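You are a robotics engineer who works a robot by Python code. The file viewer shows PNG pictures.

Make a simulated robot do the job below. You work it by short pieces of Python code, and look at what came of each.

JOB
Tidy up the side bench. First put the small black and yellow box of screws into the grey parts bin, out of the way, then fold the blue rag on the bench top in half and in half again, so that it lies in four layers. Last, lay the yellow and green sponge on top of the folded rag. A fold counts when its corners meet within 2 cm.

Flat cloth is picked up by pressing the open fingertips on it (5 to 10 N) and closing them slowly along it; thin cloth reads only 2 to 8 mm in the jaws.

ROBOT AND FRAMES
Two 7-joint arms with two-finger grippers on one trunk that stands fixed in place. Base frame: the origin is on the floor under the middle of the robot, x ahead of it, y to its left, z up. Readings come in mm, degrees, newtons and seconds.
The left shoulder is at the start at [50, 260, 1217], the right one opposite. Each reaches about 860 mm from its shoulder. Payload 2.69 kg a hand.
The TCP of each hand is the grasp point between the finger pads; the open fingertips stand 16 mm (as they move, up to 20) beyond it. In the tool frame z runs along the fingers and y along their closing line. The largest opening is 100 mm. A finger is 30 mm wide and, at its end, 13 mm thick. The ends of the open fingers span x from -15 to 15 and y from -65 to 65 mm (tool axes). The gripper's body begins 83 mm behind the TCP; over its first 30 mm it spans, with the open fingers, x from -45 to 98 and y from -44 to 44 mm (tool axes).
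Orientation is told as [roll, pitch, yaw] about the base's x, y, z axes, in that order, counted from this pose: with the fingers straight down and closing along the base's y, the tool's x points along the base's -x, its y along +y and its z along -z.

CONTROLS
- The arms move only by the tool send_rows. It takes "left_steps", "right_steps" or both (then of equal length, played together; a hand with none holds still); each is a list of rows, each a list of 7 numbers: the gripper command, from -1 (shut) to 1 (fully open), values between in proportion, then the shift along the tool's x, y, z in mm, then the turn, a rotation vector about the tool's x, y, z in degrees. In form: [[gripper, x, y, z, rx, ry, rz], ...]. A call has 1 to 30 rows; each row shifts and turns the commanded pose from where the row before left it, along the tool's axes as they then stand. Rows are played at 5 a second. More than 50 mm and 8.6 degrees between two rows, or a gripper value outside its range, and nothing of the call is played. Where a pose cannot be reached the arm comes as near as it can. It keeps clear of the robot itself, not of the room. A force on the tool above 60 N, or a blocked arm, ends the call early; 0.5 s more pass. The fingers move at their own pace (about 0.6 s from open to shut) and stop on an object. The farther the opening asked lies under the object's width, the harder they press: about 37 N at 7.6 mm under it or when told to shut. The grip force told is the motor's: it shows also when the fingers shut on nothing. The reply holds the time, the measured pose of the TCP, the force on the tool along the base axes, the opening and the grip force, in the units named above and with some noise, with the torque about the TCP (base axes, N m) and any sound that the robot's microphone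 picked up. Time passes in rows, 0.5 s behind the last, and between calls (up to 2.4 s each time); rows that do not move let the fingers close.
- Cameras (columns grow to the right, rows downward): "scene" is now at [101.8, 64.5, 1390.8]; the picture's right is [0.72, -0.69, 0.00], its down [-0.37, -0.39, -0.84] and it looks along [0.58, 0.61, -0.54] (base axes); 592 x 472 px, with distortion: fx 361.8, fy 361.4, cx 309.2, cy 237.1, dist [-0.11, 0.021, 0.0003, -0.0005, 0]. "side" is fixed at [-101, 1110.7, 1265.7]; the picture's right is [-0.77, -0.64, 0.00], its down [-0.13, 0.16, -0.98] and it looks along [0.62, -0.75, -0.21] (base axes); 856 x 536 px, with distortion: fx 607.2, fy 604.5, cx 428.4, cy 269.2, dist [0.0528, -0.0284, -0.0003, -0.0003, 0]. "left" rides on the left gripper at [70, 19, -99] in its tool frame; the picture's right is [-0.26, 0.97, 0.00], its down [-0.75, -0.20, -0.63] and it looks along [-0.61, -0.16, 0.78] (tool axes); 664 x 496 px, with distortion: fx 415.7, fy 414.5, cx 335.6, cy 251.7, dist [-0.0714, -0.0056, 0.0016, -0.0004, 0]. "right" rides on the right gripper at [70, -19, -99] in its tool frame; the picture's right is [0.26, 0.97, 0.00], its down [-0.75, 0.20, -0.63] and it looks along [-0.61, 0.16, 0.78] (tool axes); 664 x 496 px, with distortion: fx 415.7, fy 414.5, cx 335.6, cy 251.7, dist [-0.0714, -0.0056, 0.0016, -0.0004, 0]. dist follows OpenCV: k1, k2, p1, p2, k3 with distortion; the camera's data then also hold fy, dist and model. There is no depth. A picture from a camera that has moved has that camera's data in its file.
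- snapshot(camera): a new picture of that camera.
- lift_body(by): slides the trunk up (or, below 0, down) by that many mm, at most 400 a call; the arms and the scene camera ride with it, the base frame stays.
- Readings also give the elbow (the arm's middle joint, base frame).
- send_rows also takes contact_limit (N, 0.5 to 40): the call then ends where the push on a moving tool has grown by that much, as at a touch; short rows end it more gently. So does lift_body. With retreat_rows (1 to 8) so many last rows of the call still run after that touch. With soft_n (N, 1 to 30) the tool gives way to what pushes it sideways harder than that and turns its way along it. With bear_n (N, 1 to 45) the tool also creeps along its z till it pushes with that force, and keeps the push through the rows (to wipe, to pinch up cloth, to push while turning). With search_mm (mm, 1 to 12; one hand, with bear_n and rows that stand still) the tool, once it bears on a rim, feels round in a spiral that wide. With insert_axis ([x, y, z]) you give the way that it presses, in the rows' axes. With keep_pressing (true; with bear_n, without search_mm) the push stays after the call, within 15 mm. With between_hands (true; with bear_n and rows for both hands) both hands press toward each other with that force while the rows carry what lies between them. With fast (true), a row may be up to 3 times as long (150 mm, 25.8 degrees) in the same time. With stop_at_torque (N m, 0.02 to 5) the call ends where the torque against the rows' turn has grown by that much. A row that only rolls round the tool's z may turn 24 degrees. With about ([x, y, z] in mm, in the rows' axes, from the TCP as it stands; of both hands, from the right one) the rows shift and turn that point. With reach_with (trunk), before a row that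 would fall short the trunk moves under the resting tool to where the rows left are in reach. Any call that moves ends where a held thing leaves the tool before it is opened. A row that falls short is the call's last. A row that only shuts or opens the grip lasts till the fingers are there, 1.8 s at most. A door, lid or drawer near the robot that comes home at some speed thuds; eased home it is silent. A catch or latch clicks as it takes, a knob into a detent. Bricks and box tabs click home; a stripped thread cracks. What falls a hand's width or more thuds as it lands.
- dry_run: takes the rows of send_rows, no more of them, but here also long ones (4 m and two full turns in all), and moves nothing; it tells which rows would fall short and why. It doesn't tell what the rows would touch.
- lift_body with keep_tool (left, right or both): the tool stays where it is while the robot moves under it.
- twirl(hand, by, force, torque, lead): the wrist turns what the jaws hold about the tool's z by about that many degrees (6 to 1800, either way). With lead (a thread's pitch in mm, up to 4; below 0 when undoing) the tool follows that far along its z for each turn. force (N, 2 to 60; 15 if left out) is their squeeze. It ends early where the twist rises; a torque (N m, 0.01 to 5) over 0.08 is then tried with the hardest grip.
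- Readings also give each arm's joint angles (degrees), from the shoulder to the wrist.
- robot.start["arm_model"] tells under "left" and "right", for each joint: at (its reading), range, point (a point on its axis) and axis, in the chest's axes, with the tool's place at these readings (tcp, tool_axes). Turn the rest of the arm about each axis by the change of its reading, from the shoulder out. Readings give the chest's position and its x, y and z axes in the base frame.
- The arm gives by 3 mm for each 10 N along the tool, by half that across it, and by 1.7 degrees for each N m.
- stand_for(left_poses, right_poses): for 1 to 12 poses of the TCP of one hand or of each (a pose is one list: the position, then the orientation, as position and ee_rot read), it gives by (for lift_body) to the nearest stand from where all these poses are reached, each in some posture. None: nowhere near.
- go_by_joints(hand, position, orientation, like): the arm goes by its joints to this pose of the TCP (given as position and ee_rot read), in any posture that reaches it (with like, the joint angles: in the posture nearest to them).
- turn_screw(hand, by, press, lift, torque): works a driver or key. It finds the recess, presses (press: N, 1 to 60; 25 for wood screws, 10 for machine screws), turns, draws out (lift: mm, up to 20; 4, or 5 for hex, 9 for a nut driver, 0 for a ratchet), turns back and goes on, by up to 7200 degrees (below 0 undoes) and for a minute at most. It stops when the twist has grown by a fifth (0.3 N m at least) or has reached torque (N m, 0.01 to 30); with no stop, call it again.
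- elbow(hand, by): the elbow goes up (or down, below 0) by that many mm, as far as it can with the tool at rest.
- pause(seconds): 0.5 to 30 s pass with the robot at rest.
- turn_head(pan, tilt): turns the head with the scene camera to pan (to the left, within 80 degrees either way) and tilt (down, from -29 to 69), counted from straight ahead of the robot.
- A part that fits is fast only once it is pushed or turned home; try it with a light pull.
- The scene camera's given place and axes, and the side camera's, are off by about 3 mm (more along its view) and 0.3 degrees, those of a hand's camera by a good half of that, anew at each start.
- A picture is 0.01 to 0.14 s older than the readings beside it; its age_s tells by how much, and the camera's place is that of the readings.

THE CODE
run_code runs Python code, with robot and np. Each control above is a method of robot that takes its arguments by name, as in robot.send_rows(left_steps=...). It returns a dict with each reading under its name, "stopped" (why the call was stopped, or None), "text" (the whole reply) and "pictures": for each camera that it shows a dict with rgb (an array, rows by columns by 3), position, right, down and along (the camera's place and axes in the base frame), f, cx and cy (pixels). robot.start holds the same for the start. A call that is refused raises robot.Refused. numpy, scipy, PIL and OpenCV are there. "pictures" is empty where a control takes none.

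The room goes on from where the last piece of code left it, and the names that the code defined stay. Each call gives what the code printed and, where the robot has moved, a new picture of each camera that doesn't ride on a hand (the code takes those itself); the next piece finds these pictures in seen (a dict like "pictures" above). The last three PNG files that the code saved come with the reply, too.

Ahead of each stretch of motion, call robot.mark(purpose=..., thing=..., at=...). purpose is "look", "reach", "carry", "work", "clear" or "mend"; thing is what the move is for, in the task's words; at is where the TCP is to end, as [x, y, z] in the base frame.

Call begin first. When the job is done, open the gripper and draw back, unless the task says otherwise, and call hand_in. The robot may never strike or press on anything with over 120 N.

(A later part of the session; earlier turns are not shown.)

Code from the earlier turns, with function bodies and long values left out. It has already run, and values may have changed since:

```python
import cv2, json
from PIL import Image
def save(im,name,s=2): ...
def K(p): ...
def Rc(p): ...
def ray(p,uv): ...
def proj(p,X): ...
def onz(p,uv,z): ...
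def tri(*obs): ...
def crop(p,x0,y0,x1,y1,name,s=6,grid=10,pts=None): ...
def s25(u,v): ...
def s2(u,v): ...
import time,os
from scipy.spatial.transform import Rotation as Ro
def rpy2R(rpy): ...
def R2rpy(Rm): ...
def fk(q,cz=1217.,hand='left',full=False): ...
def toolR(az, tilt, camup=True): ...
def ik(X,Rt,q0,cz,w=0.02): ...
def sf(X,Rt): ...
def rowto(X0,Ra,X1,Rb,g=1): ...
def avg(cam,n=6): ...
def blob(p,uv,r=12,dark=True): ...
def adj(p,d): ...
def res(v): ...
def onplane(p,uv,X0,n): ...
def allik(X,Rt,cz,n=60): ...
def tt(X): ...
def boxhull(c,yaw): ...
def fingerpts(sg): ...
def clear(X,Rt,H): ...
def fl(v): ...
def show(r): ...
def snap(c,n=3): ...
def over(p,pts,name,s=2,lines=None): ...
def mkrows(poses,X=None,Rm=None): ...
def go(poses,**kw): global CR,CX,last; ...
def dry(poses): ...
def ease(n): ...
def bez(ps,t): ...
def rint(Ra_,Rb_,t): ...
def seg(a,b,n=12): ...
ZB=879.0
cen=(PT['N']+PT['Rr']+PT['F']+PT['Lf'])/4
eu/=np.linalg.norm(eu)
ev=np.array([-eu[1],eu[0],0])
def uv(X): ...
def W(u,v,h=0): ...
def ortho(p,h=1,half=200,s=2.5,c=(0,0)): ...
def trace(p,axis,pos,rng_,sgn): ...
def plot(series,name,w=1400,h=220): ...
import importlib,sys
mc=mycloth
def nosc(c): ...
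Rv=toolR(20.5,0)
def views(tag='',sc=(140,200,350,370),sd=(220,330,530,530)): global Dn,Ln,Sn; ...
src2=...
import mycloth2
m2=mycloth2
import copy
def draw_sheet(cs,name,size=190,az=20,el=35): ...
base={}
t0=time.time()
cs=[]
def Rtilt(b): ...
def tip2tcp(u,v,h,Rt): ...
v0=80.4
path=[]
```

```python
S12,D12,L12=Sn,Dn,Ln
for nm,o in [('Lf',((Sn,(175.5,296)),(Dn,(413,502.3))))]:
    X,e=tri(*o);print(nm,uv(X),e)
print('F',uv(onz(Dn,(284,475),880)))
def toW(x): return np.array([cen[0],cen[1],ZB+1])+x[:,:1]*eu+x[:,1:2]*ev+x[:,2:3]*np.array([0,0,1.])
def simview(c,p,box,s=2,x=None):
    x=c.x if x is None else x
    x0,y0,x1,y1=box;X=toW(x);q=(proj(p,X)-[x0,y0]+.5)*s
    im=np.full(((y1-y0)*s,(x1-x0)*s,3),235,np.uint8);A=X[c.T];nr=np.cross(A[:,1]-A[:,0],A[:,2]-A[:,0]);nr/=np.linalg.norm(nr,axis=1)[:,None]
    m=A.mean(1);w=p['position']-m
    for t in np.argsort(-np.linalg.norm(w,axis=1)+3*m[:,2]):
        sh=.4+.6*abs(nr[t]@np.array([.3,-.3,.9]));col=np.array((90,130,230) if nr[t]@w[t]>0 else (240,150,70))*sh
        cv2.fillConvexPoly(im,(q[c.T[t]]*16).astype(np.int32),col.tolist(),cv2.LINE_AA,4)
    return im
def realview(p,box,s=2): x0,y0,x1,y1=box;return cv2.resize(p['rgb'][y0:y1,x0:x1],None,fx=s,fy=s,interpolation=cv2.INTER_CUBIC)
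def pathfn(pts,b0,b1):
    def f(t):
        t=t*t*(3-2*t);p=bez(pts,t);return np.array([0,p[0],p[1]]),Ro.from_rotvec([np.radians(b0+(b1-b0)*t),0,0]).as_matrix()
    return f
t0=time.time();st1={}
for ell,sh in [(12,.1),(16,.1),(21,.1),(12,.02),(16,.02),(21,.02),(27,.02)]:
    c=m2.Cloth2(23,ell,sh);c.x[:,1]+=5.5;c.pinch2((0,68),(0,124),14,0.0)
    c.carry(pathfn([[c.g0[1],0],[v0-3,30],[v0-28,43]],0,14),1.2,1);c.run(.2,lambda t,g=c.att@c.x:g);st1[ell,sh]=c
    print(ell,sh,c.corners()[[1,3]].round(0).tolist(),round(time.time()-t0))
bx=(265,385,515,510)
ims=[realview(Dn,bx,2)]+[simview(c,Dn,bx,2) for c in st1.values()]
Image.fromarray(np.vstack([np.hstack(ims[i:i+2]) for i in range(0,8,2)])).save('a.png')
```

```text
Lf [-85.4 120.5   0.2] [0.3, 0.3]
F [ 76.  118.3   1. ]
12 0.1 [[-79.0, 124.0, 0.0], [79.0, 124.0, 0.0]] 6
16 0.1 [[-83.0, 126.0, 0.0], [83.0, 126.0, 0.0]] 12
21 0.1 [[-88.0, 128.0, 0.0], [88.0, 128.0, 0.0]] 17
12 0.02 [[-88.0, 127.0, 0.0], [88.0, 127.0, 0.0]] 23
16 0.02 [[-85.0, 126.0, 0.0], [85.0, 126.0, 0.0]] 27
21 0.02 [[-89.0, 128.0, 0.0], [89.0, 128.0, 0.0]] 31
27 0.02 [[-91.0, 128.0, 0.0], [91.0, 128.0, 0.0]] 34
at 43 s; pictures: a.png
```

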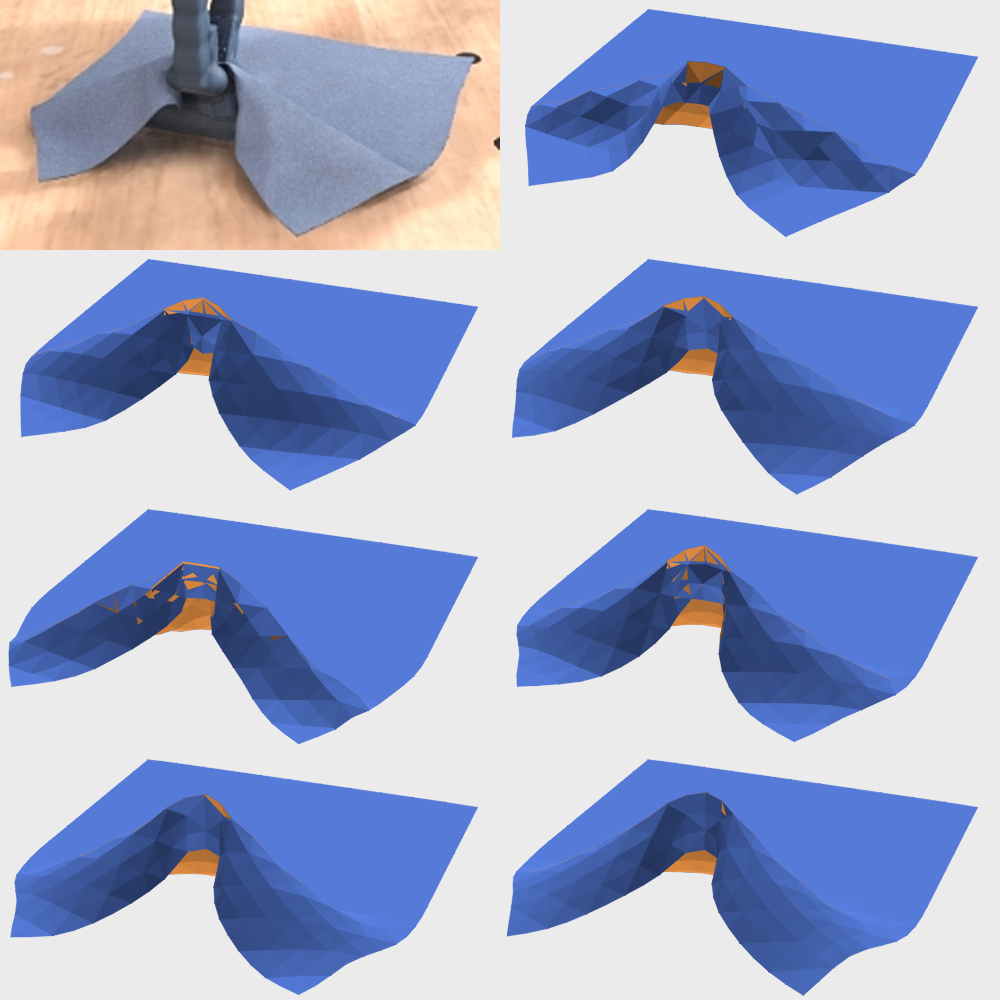

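```python
from scipy.interpolate import PchipInterpolator
def keyfn(keys):
    k=np.array(keys,float);f=PchipInterpolator(k[:,0],k[:,1:]);T=k[-1,0]
    def g(t):
        u,v,h,b,yaw=f(t*T);return np.array([u,v,h]),Ro.from_euler('xz',[b,yaw],degrees=True).as_matrix()
    return g,T
def trial(c0,keys,nsn=5,rel=.6):
    c=copy.deepcopy(c0);c.frames=c.frames[:1];g,T=keyfn(keys);c.carry(g,T,nsn);c.held=c.corners().copy();c.run(rel);c.snap();return c
k0=[0,0,v0-28,43,14,0]
cands={
'low25':[k0,[.5,0,0,25,40,0],[1.5,0,-100,18,60,0],[1.7,0,-100,12,60,0]],
'mid45':[k0,[.5,0,0,45,40,0],[1.5,0,-100,35,60,0],[1.8,0,-100,12,60,0]],
'mid45t85':[k0,[.5,0,0,45,70,0],[1.5,0,-100,45,85,0],[1.8,0,-100,35,85,0]],
'fast':[k0,[.1,0,20,45,25,0],[.26,0,-90,35,55,0],[.34,0,-100,20,60,0],[.8,0,-100,12,60,0]],
}
t0=time.time();cs=[]
for key in [(16,.1),(21,.1)]:
  for nm,keys in cands.items():
    c=trial(st1[key],keys);cs.append(c);print(key,nm,c.held[[1,3]].round(0).tolist(),c.corners().round(0).tolist(),round(time.time()-t0))
draw_sheet(cs,'a.png',170)
```

```text
(16, 0.1) low25 [[-66.0, -14.0, 12.0], [66.0, -14.0, 12.0]] [[-131.0, -128.0, 0.0], [-66.0, -12.0, 5.0], [131.0, -128.0, 0.0], [66.0, -12.0, 5.0]] 7
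(16, 0.1) mid45 [[-52.0, -15.0, 1.0], [45.0, -12.0, 1.0]] [[-131.0, -127.0, 0.0], [-54.0, -21.0, 4.0], [131.0, -127.0, 0.0], [42.0, -15.0, 0.0]] 15
(16, 0.1) mid45t85 [[-64.0, -39.0, 6.0], [74.0, -42.0, 5.0]] [[-131.0, -127.0, 0.0], [-67.0, -40.0, 6.0], [131.0, -128.0, 0.0], [90.0, -51.0, 5.0]] 23
(16, 0.1) fast [[-30.0, -5.0, -0.0], [30.0, -5.0, -0.0]] [[-131.0, -126.0, 0.0], [-28.0, -8.0, -0.0], [131.0, -126.0, 0.0], [28.0, -8.0, -0.0]] 28
(21, 0.1) low25 [[-130.0, -90.0, 5.0], [130.0, -90.0, 5.0]] [[-131.0, -126.0, 0.0], [-131.0, -88.0, 5.0], [131.0, -126.0, 0.0], [131.0, -88.0, 5.0]] 35
(21, 0.1) mid45 [[-130.0, -103.0, 5.0], [130.0, -103.0, 5.0]] [[-131.0, -126.0, 3.0], [-131.0, -101.0, 5.0], [131.0, -126.0, 3.0], [131.0, -101.0, 5.0]] 43
(21, 0.1) mid45t85 [[-125.0, -112.0, 18.0], [125.0, -112.0, 18.0]] [[-131.0, -125.0, 2.0], [-131.0, -102.0, 5.0], [131.0, -125.0, 2.0], [131.0, -102.0, 5.0]] 50
(21, 0.1) fast [[-56.0, -6.0, 0.0], [55.0, -6.0, -0.0]] [[-131.0, -125.0, 0.0], [-70.0, -11.0, 2.0], [131.0, -125.0, 0.0], [65.0, -11.0, -0.0]] 55
at 43 s; pictures: a.png
```

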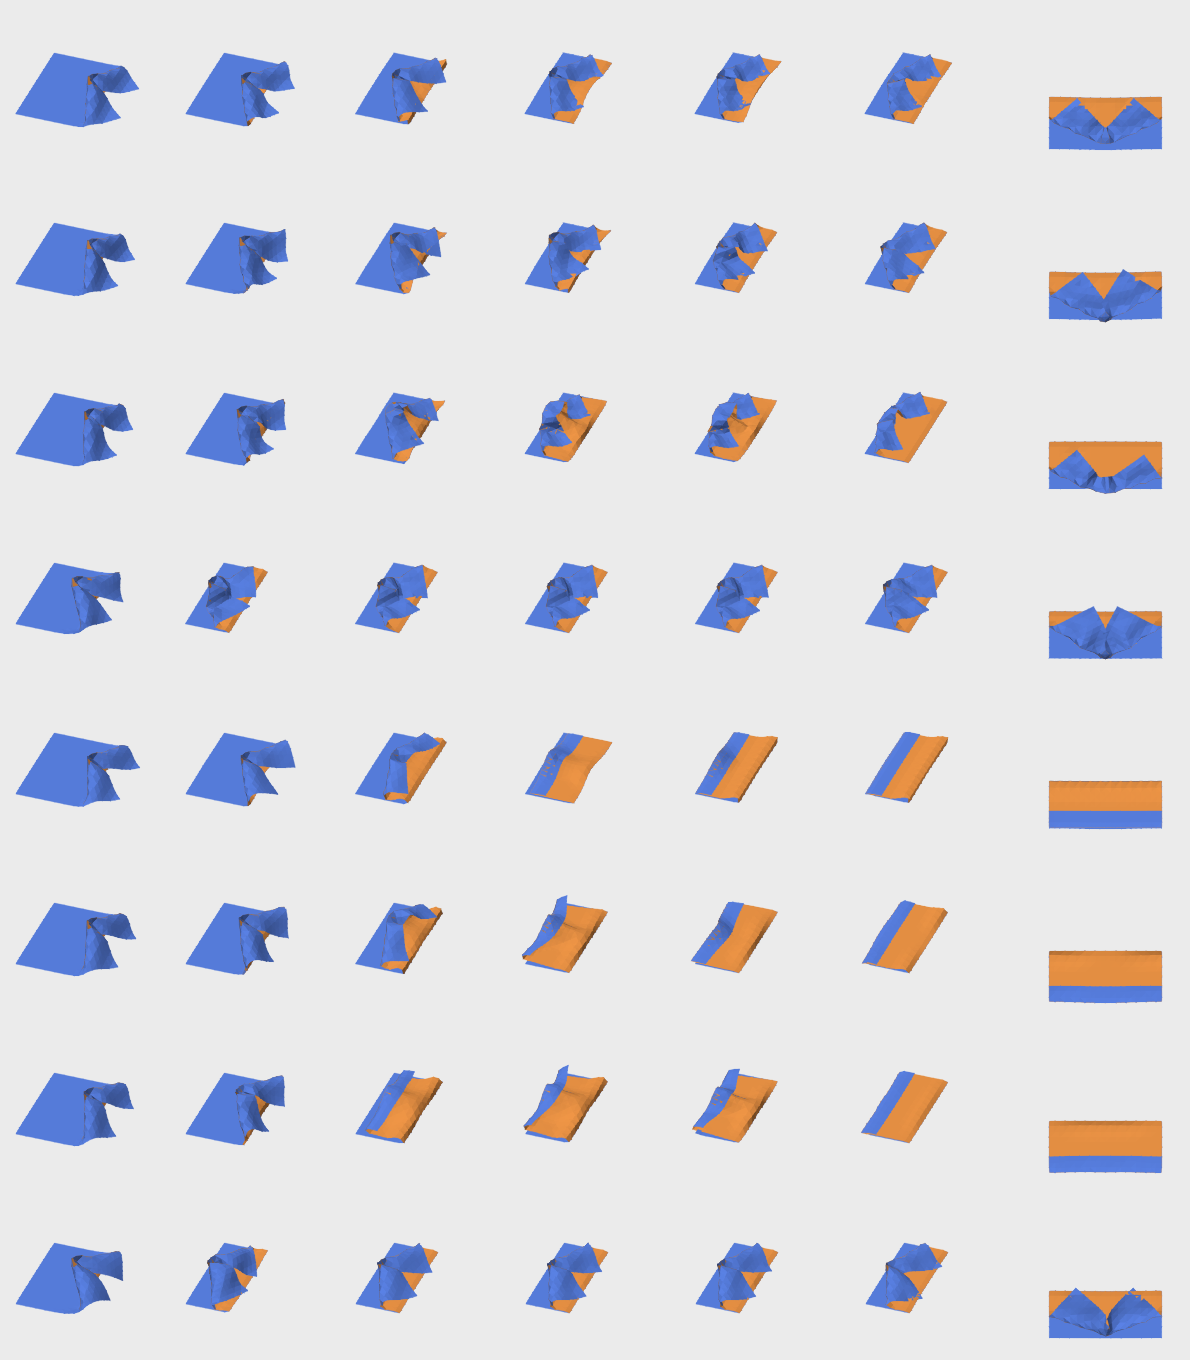

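```python
path=[]
for t in ease(9):
    Rt=Rtilt(14+(50-14)*t);p=np.array([v0-28,45])*(1-t)+np.array([-20,42])*t;path.append((-1,tip2tcp(0,p[0],p[1],Rt),Rt))
dry(path+[(-1,tip2tcp(0,-100,35,Rtilt(70)),Rtilt(70))])
r=go(path);views()
```

```text
every row is in reach
stopped None; time 47.6; left_position [423.7, 551.4, 928.6]; left_ee_rot [-50.0, 0.2, -159.4]; left_wrist_force [-0.5, 0.0, 0.7]; left_ft_torque [-0.02, 0.0, -0.01]; left_finger_gap 1.6; left_gripper_force 20.3; left_joint angles [97.1, 58.2, -127.9, 92.5, -115.5, 100.2, 58.6]; left_elbow [235.8, 534.2, 1229.7]; chest position [-0.7, 0.4, 1216.6]; ["left joints allow a turn about the tool's z of: [230.0, -120.0]"]
at 48 s; pictures: scene, side, a.png, b.png, c.png
```

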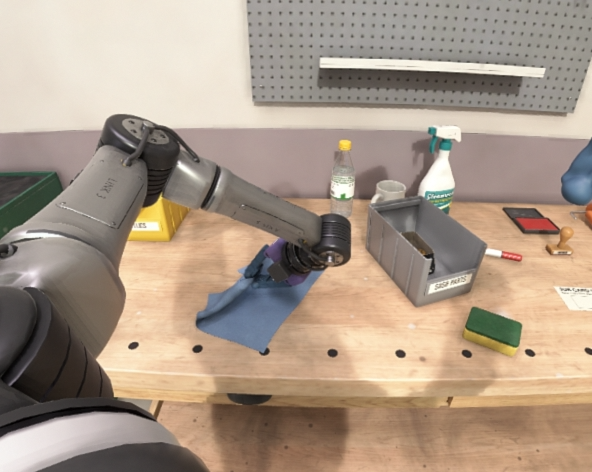

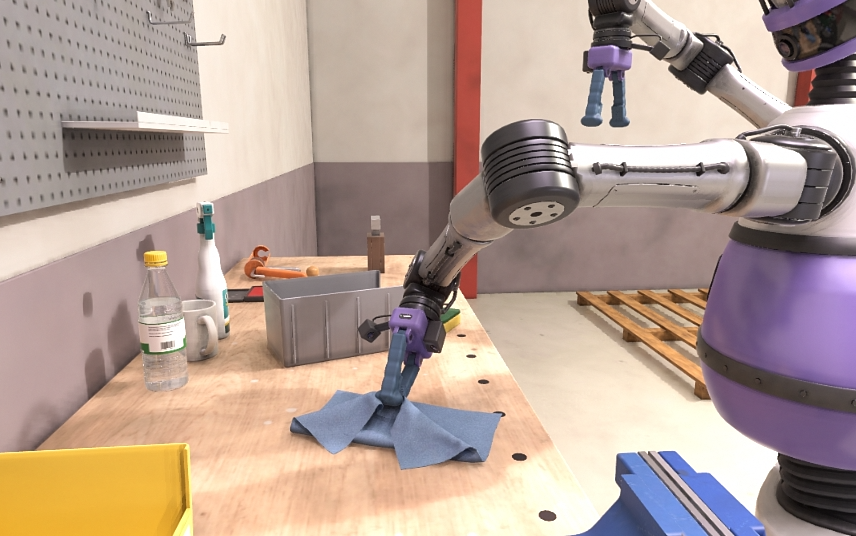

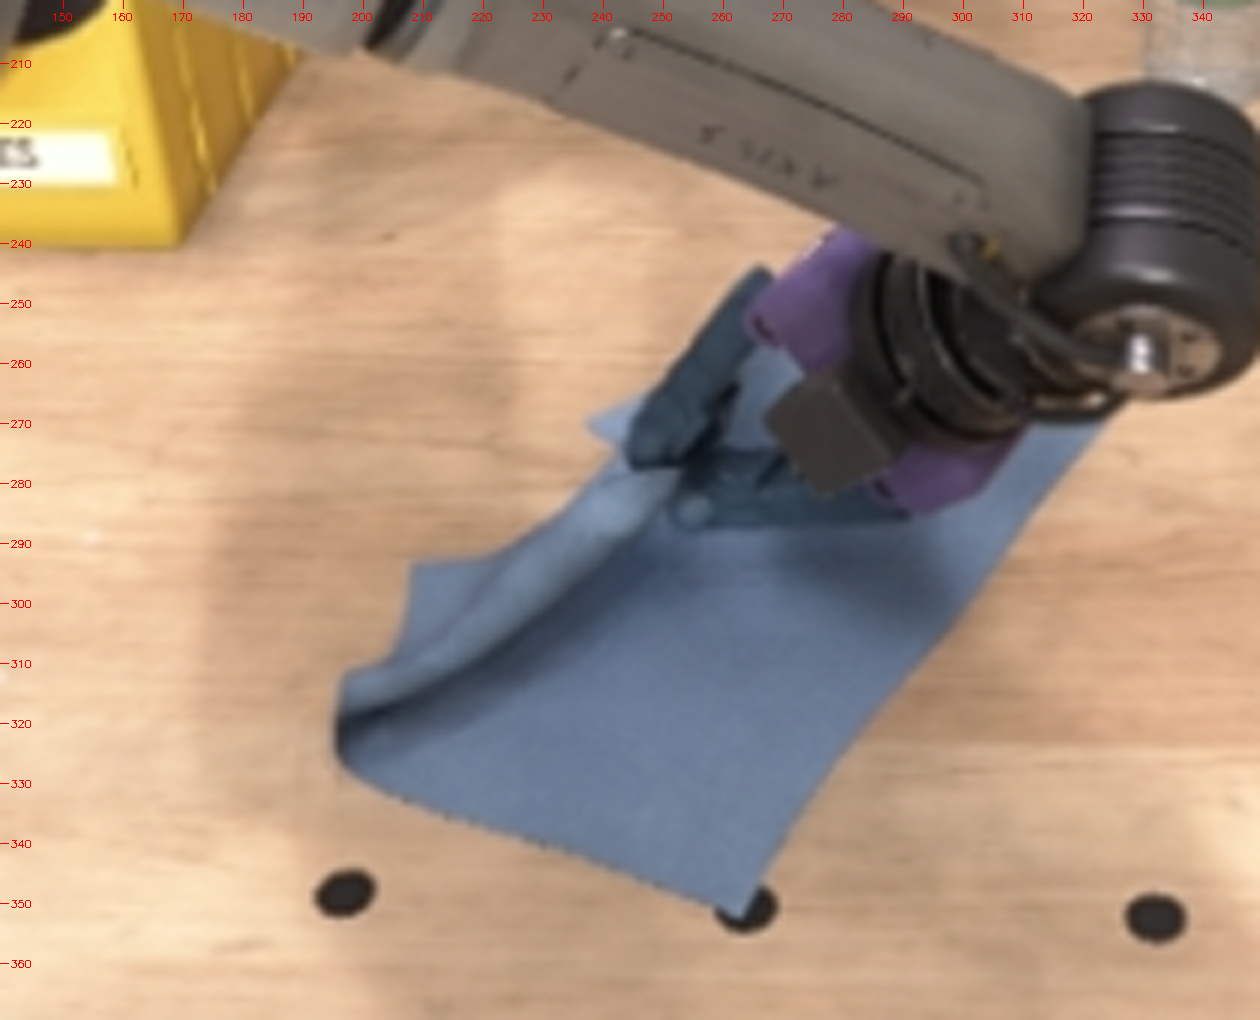

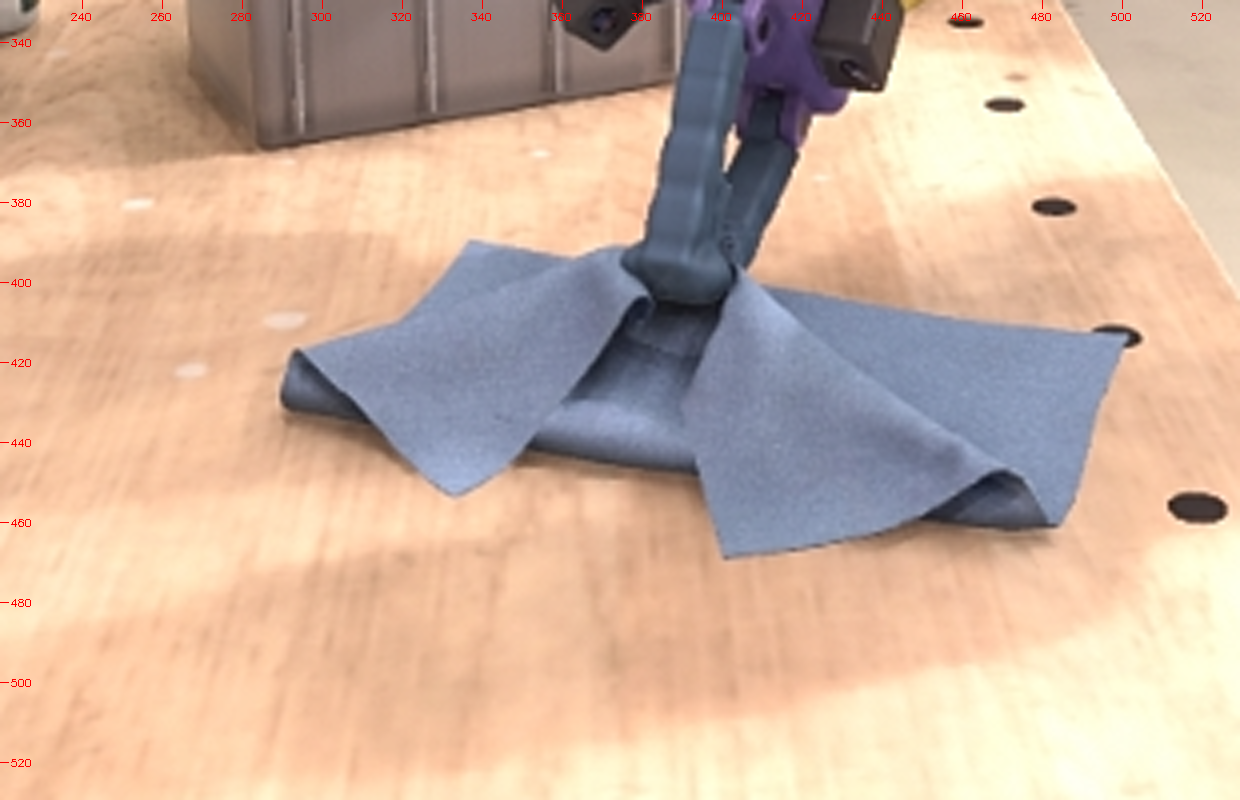

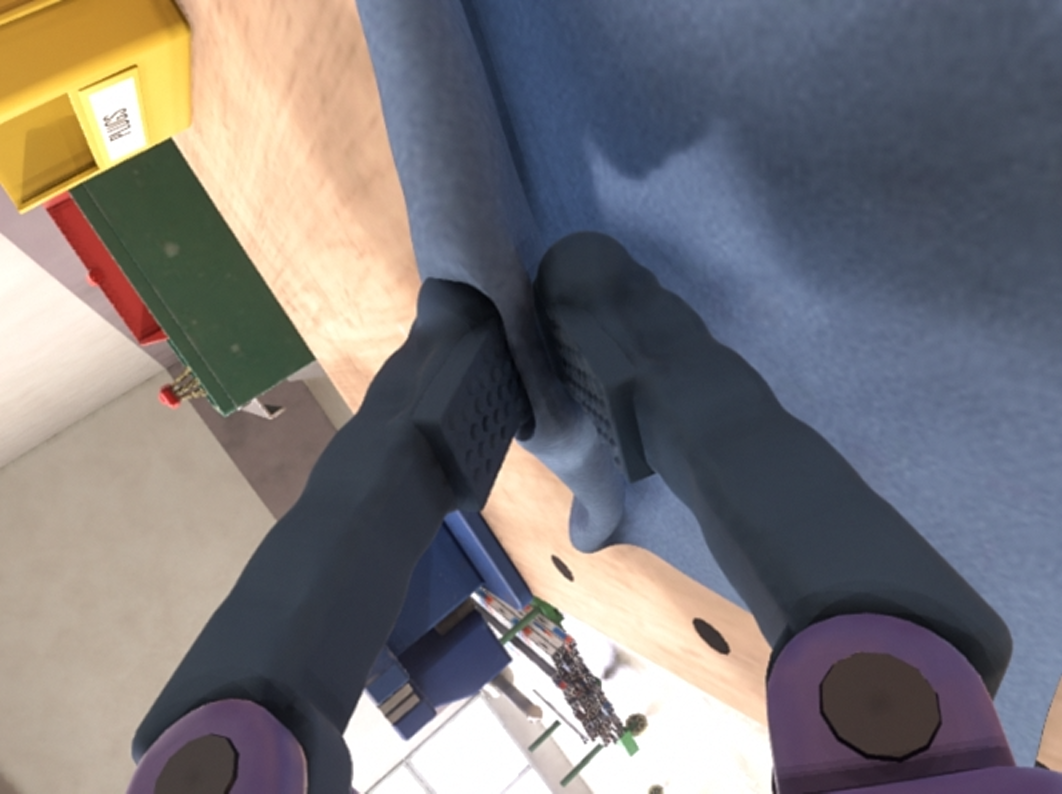

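```python
S13,D13,L13=Sn,Dn,Ln
for nm,o in [('Lf',((Sn,(208,293.3)),(Dn,(400.3,468.8)))),('F',((Sn,(237,270)),(Dn,(334,453.3))))]:
    X,e=tri(*o);print(nm,uv(X),e)
def mk(ell,sh,mu=.6,muc=.5,n=23):
    c=m2.Cloth2(n,ell,sh,mu,muc);c.x[:,1]+=5.5
    near=(abs(c.rest[:,0])<26)&(c.rest[:,1]>62);tn=near[c.T].any(1);c.far[np.ix_(near,tn)]=False
    c.pinch2((0,68),(0,124),14,0.0)
    c.carry(pathfn([[c.g0[1],0],[v0-3,30],[v0-28,43]],0,14),1.0,1)
    c.carry(pathfn([[v0-28,43],[-20,40]],14,50),1.4,1);c.run(.2,lambda t,g=c.att@c.x:g);return c
t0=time.time();st2={}
for ell,sh in [(13,.1),(16,.1),(19,.1),(22,.1),(16,.03),(19,.03),(19,.3)]:
    c=st2[ell,sh]=mk(ell,sh)
    print(ell,sh,c.corners()[[1,3]].round(0).tolist(),round(time.time()-t0))
bx=(275,380,515,480)
ims=[realview(Dn,bx,3)]+[simview(c,Dn,bx,3) for c in st2.values()]
Image.fromarray(np.vstack([np.hstack(ims[i:i+2]) for i in range(0,8,2)])).save('a.png')
```

```text
Lf [-48.   62.7   0.7] [0.6, 0.6]
F [45.  54.1  0.5] [0.2, 0.2]
13 0.1 [[-30.0, 85.0, -0.0], [30.0, 85.0, -0.0]] 9
16 0.1 [[-39.0, 73.0, 0.0], [39.0, 73.0, 0.0]] 16
19 0.1 [[-47.0, 72.0, 0.0], [47.0, 72.0, 0.0]] 24
22 0.1 [[-61.0, 65.0, 0.0], [61.0, 65.0, 0.0]] 32
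16 0.03 [[-41.0, 75.0, 0.0], [41.0, 75.0, 0.0]] 40
19 0.03 [[-42.0, 76.0, 0.0], [42.0, 76.0, 0.0]] 48
19 0.3 [[-48.0, 71.0, 0.0], [48.0, 71.0, 0.0]] 53
at 48 s; pictures: a.png
```

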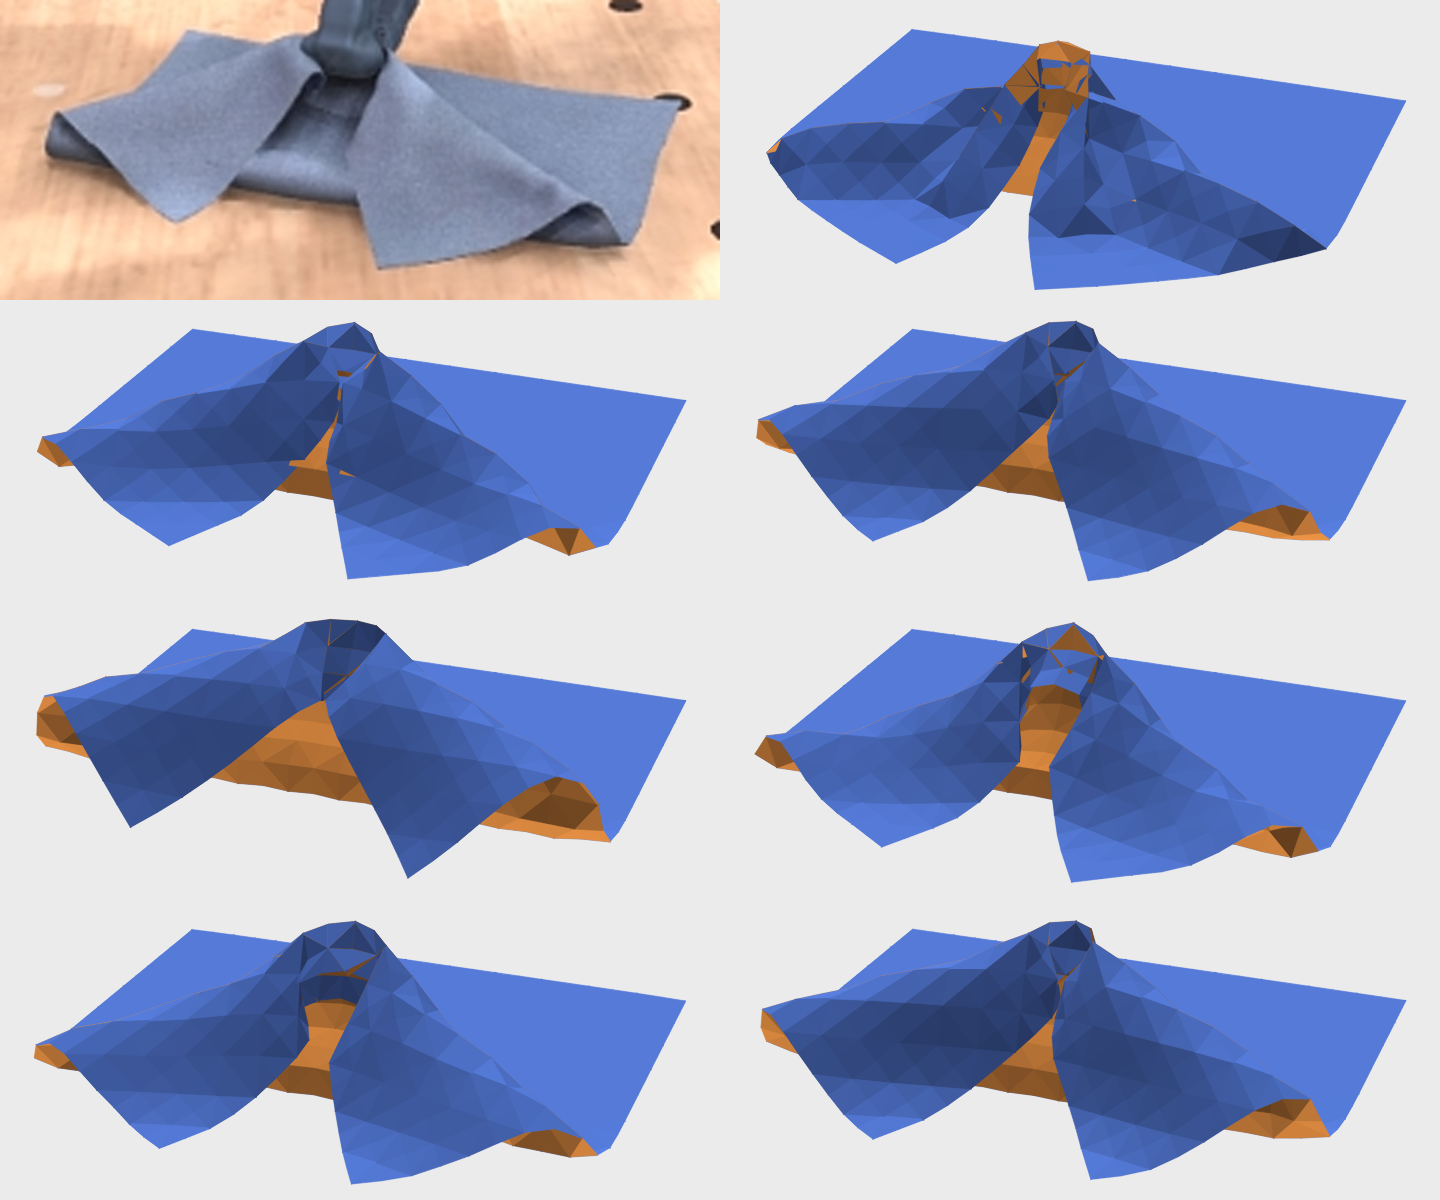

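```python
k0=[0,0,-20,40,50,0]
cands={
'h40t70':[k0,[1.3,0,-100,35,70,0],[1.6,0,-100,25,70,0]],
'h20t60':[k0,[.5,0,-50,20,60,0],[1.3,0,-105,16,60,0],[1.6,0,-105,16,60,0]],
'h60t80':[k0,[.6,0,-55,60,75,0],[1.3,0,-95,50,80,0],[1.6,0,-100,35,80,0]],
}
t0=time.time();cs=[]
for key in [(16,.1),(19,.03),(19,.1)]:
  for nm,keys in cands.items():
    c=trial(st2[key],keys,4,.8);cs.append(c);print(key,nm,c.held[[1,3]].round(0).tolist(),c.corners().round(0).tolist(),round(time.time()-t0))
draw_sheet([type('o',(),{'T':c.T,'frames':c.frames})() for c in cs],'a.png',170)
```

```text
(16, 0.1) h40t70 [[-47.0, -9.0, 5.0], [47.0, -9.0, 5.0]] [[-131.0, -126.0, 0.0], [-43.0, -14.0, 7.0], [131.0, -126.0, 0.0], [43.0, -15.0, 8.0]] 8
(16, 0.1) h20t60 [[-46.0, -15.0, 25.0], [46.0, -15.0, 25.0]] [[-131.0, -126.0, 0.0], [-50.0, -15.0, 6.0], [131.0, -126.0, 0.0], [50.0, -15.0, 6.0]] 16
(16, 0.1) h60t80 [[-34.0, -7.0, 0.0], [34.0, -7.0, 0.0]] [[-131.0, -126.0, 0.0], [-39.0, -15.0, 2.0], [131.0, -126.0, 0.0], [39.0, -15.0, 2.0]] 24
(19, 0.03) h40t70 [[-69.0, -11.0, 10.0], [69.0, -11.0, 10.0]] [[-131.0, -125.0, 0.0], [-80.0, -22.0, 9.0], [131.0, -125.0, 0.0], [80.0, -22.0, 9.0]] 31
(19, 0.03) h20t60 [[-100.0, -36.0, 6.0], [100.0, -36.0, 6.0]] [[-131.0, -125.0, 0.0], [-125.0, -42.0, 6.0], [131.0, -125.0, 0.0], [125.0, -42.0, 6.0]] 38
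(19, 0.03) h60t80 [[-71.0, -10.0, 14.0], [71.0, -10.0, 14.0]] [[-131.0, -125.0, 0.0], [-86.0, -31.0, 10.0], [131.0, -125.0, 0.0], [87.0, -31.0, 9.0]] 45
(19, 0.1) h40t70 [[-84.0, -32.0, 2.0], [84.0, -32.0, 2.0]] [[-131.0, -126.0, 0.0], [-102.0, -40.0, 2.0], [131.0, -126.0, 0.0], [102.0, -40.0, 2.0]] 53
(19, 0.1) h20t60 [[-129.0, -91.0, 5.0], [128.0, -89.0, 5.0]] [[-131.0, -127.0, 0.0], [-130.0, -91.0, 5.0], [131.0, -127.0, 0.0], [131.0, -89.0, 5.0]] 59
(19, 0.1) h60t80 [[-68.0, -32.0, 2.0], [68.0, -32.0, 2.0]] [[-131.0, -126.0, 0.0], [-78.0, -30.0, 2.0], [131.0, -126.0, 0.0], [77.0, -31.0, 2.0]] 64
at 48 s; pictures: a.png
```

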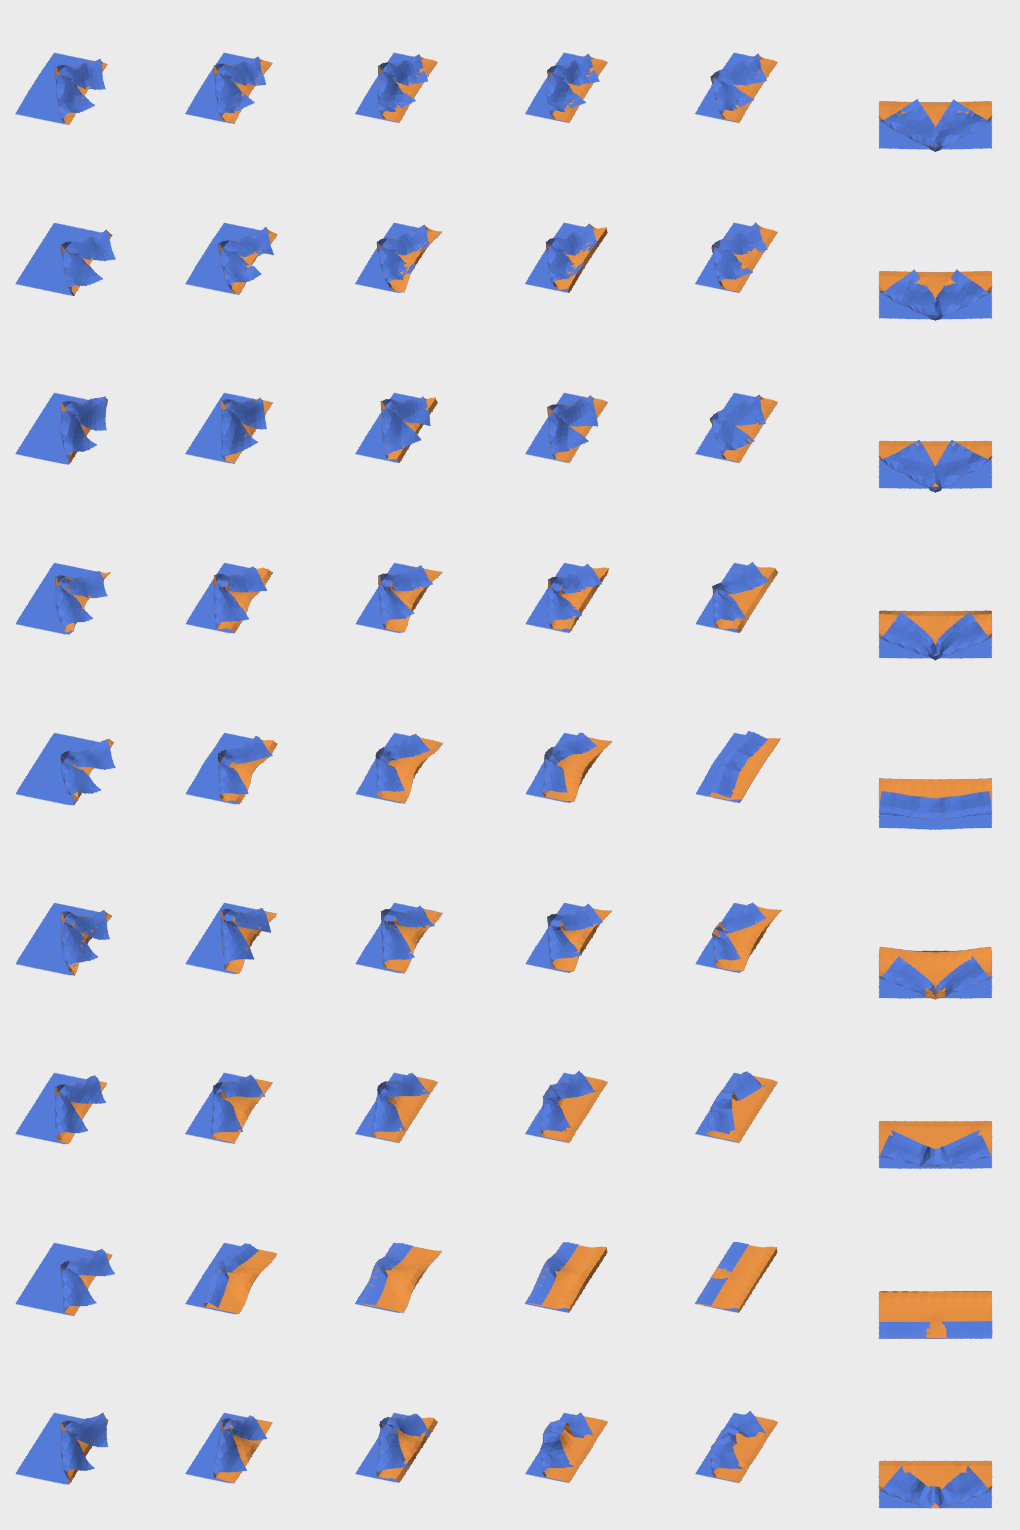

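```python
cands={
'down-first':[k0,[.5,0,-25,13,55,0],[1.6,0,-105,13,55,0]],
'down-first t35':[k0,[.5,0,-25,10,35,0],[1.6,0,-105,10,35,0]],
'down-over':[k0,[.5,0,-45,13,60,0],[1.9,0,-135,13,60,0]],
'yaw':[k0,[.4,0,-35,14,55,0],[.9,0,-60,14,55,35],[1.5,0,-85,14,55,-35],[1.9,0,-105,14,55,0]],
}
t0=time.time();cs=[]
for key in [(16,.1),(19,.03)]:
  for nm,keys in cands.items():
    c=trial(st2[key],keys,4,.8);cs.append(c);print(key,nm,c.held[[1,3]].round(0).tolist(),c.corners().round(0).tolist(),round(time.time()-t0))
draw_sheet(cs,'a.png',170)
```

```text
(16, 0.1) down-first [[-55.0, -7.0, 21.0], [55.0, -7.0, 21.0]] [[-131.0, -126.0, 0.0], [-55.0, -1.0, 3.0], [131.0, -126.0, 0.0], [55.0, -1.0, 3.0]] 7
(16, 0.1) down-first t35 [[-56.0, -0.0, 14.0], [56.0, -0.0, 14.0]] [[-131.0, -127.0, 0.0], [-56.0, 1.0, 4.0], [131.0, -127.0, 0.0], [57.0, 1.0, 6.0]] 15
(16, 0.1) down-over [[-59.0, -43.0, 16.0], [59.0, -43.0, 16.0]] [[-131.0, -126.0, 0.0], [-58.0, -48.0, 8.0], [131.0, -126.0, 0.0], [58.0, -48.0, 8.0]] 22
(16, 0.1) yaw [[-49.0, -5.0, 18.0], [46.0, -10.0, 19.0]] [[-131.0, -126.0, 0.0], [-52.0, -12.0, 17.0], [131.0, -126.0, 0.0], [49.0, -17.0, 15.0]] 27
(19, 0.03) down-first [[-129.0, -81.0, 5.0], [129.0, -81.0, 5.0]] [[-131.0, -125.0, 0.0], [-131.0, -79.0, 5.0], [131.0, -125.0, 0.0], [131.0, -79.0, 5.0]] 34
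(19, 0.03) down-first t35 [[-119.0, -55.0, 5.0], [119.0, -55.0, 5.0]] [[-131.0, -125.0, 0.0], [-131.0, -78.0, 5.0], [131.0, -125.0, 0.0], [131.0, -78.0, 5.0]] 40
(19, 0.03) down-over [[-62.0, -35.0, 11.0], [62.0, -35.0, 11.0]] [[-131.0, -125.0, 0.0], [-71.0, -28.0, 6.0], [131.0, -125.0, 0.0], [71.0, -28.0, 6.0]] 46
(19, 0.03) yaw [[-78.0, -13.0, 10.0], [91.0, -24.0, 2.0]] [[-131.0, -125.0, 0.0], [-83.0, -11.0, 6.0], [131.0, -125.0, 0.0], [102.0, -24.0, 2.0]] 53
at 48 s; pictures: a.png
```

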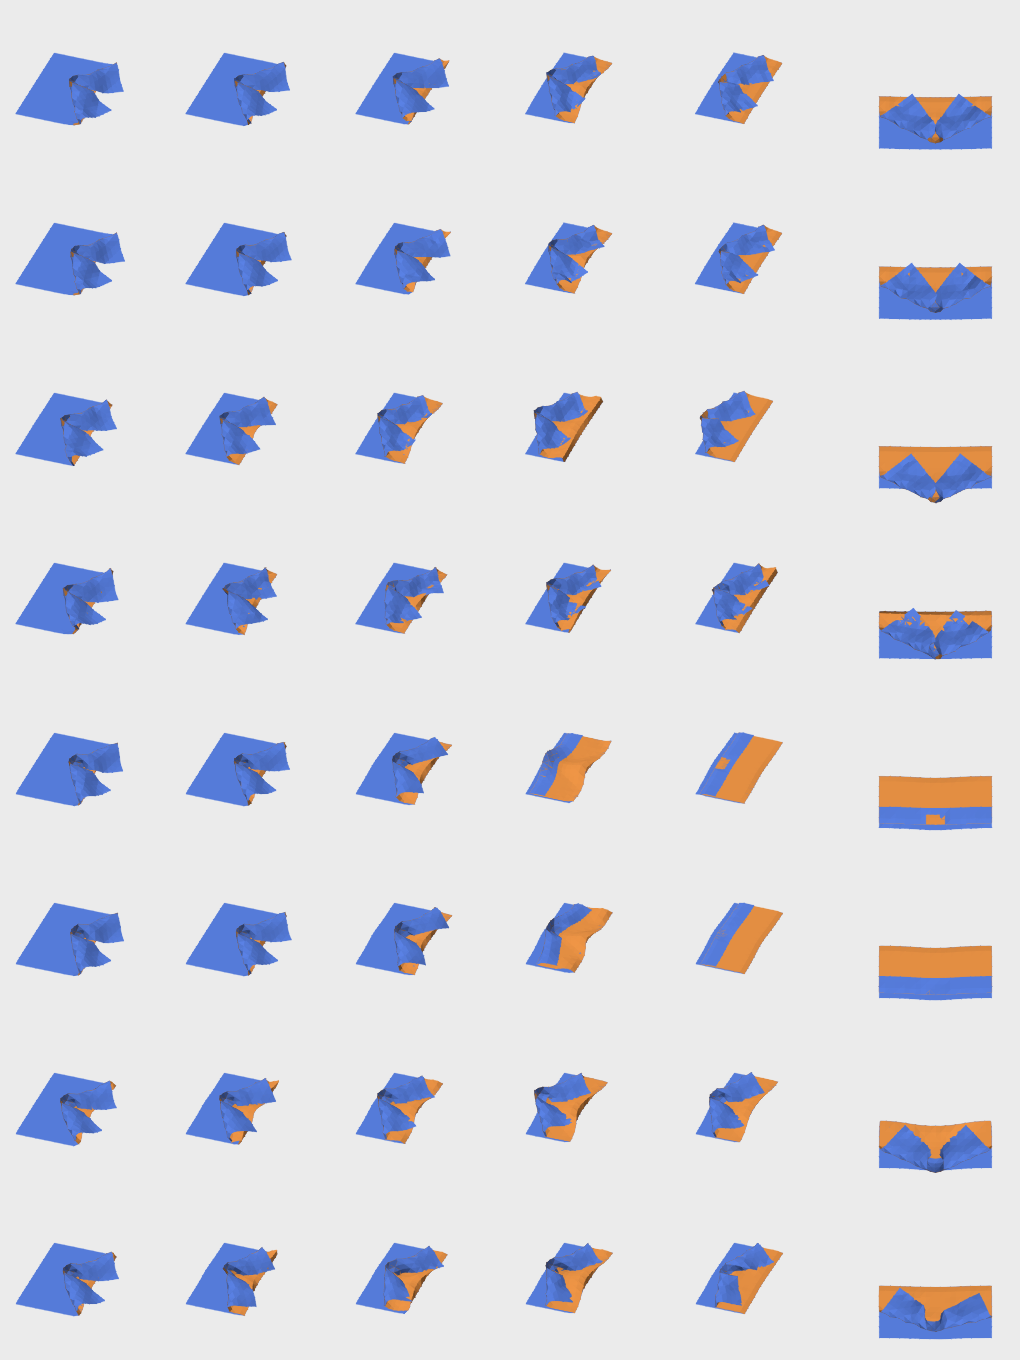

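```python
g,T=keyfn([[0,0,-20,42,50,0],[.8,0,-25,16,55,0],[2.4,0,-72,15,55,0]])
path=[]
for t in np.arange(1,15)/14:
    (u,v,h),Rm=g(t);b=Ro.from_matrix(Rm).as_rotvec()[0]*180/np.pi;Rt=Rtilt(b);path.append((-1,tip2tcp(u,v,h,Rt),Rt))
r=go(path);views()
```

```text
stopped None; time 53.5; left_position [440.8, 501.0, 900.3]; left_ee_rot [-54.9, -0.1, -159.4]; left_wrist_force [0.0, 0.3, 1.9]; left_ft_torque [0.04, -0.01, -0.01]; left_finger_gap 1.6; left_gripper_force 20.3; left_joint angles [90.2, 47.3, -126.2, 86.9, -113.0, 103.5, 64.9]; left_elbow [284.4, 492.4, 1202.3]; chest position [-0.8, 0.2, 1216.7]; ["left joints allow a turn about the tool's z of: [240.0, -110.0]"]
at 54 s; pictures: scene, side, a.png, b.png, c.png
```

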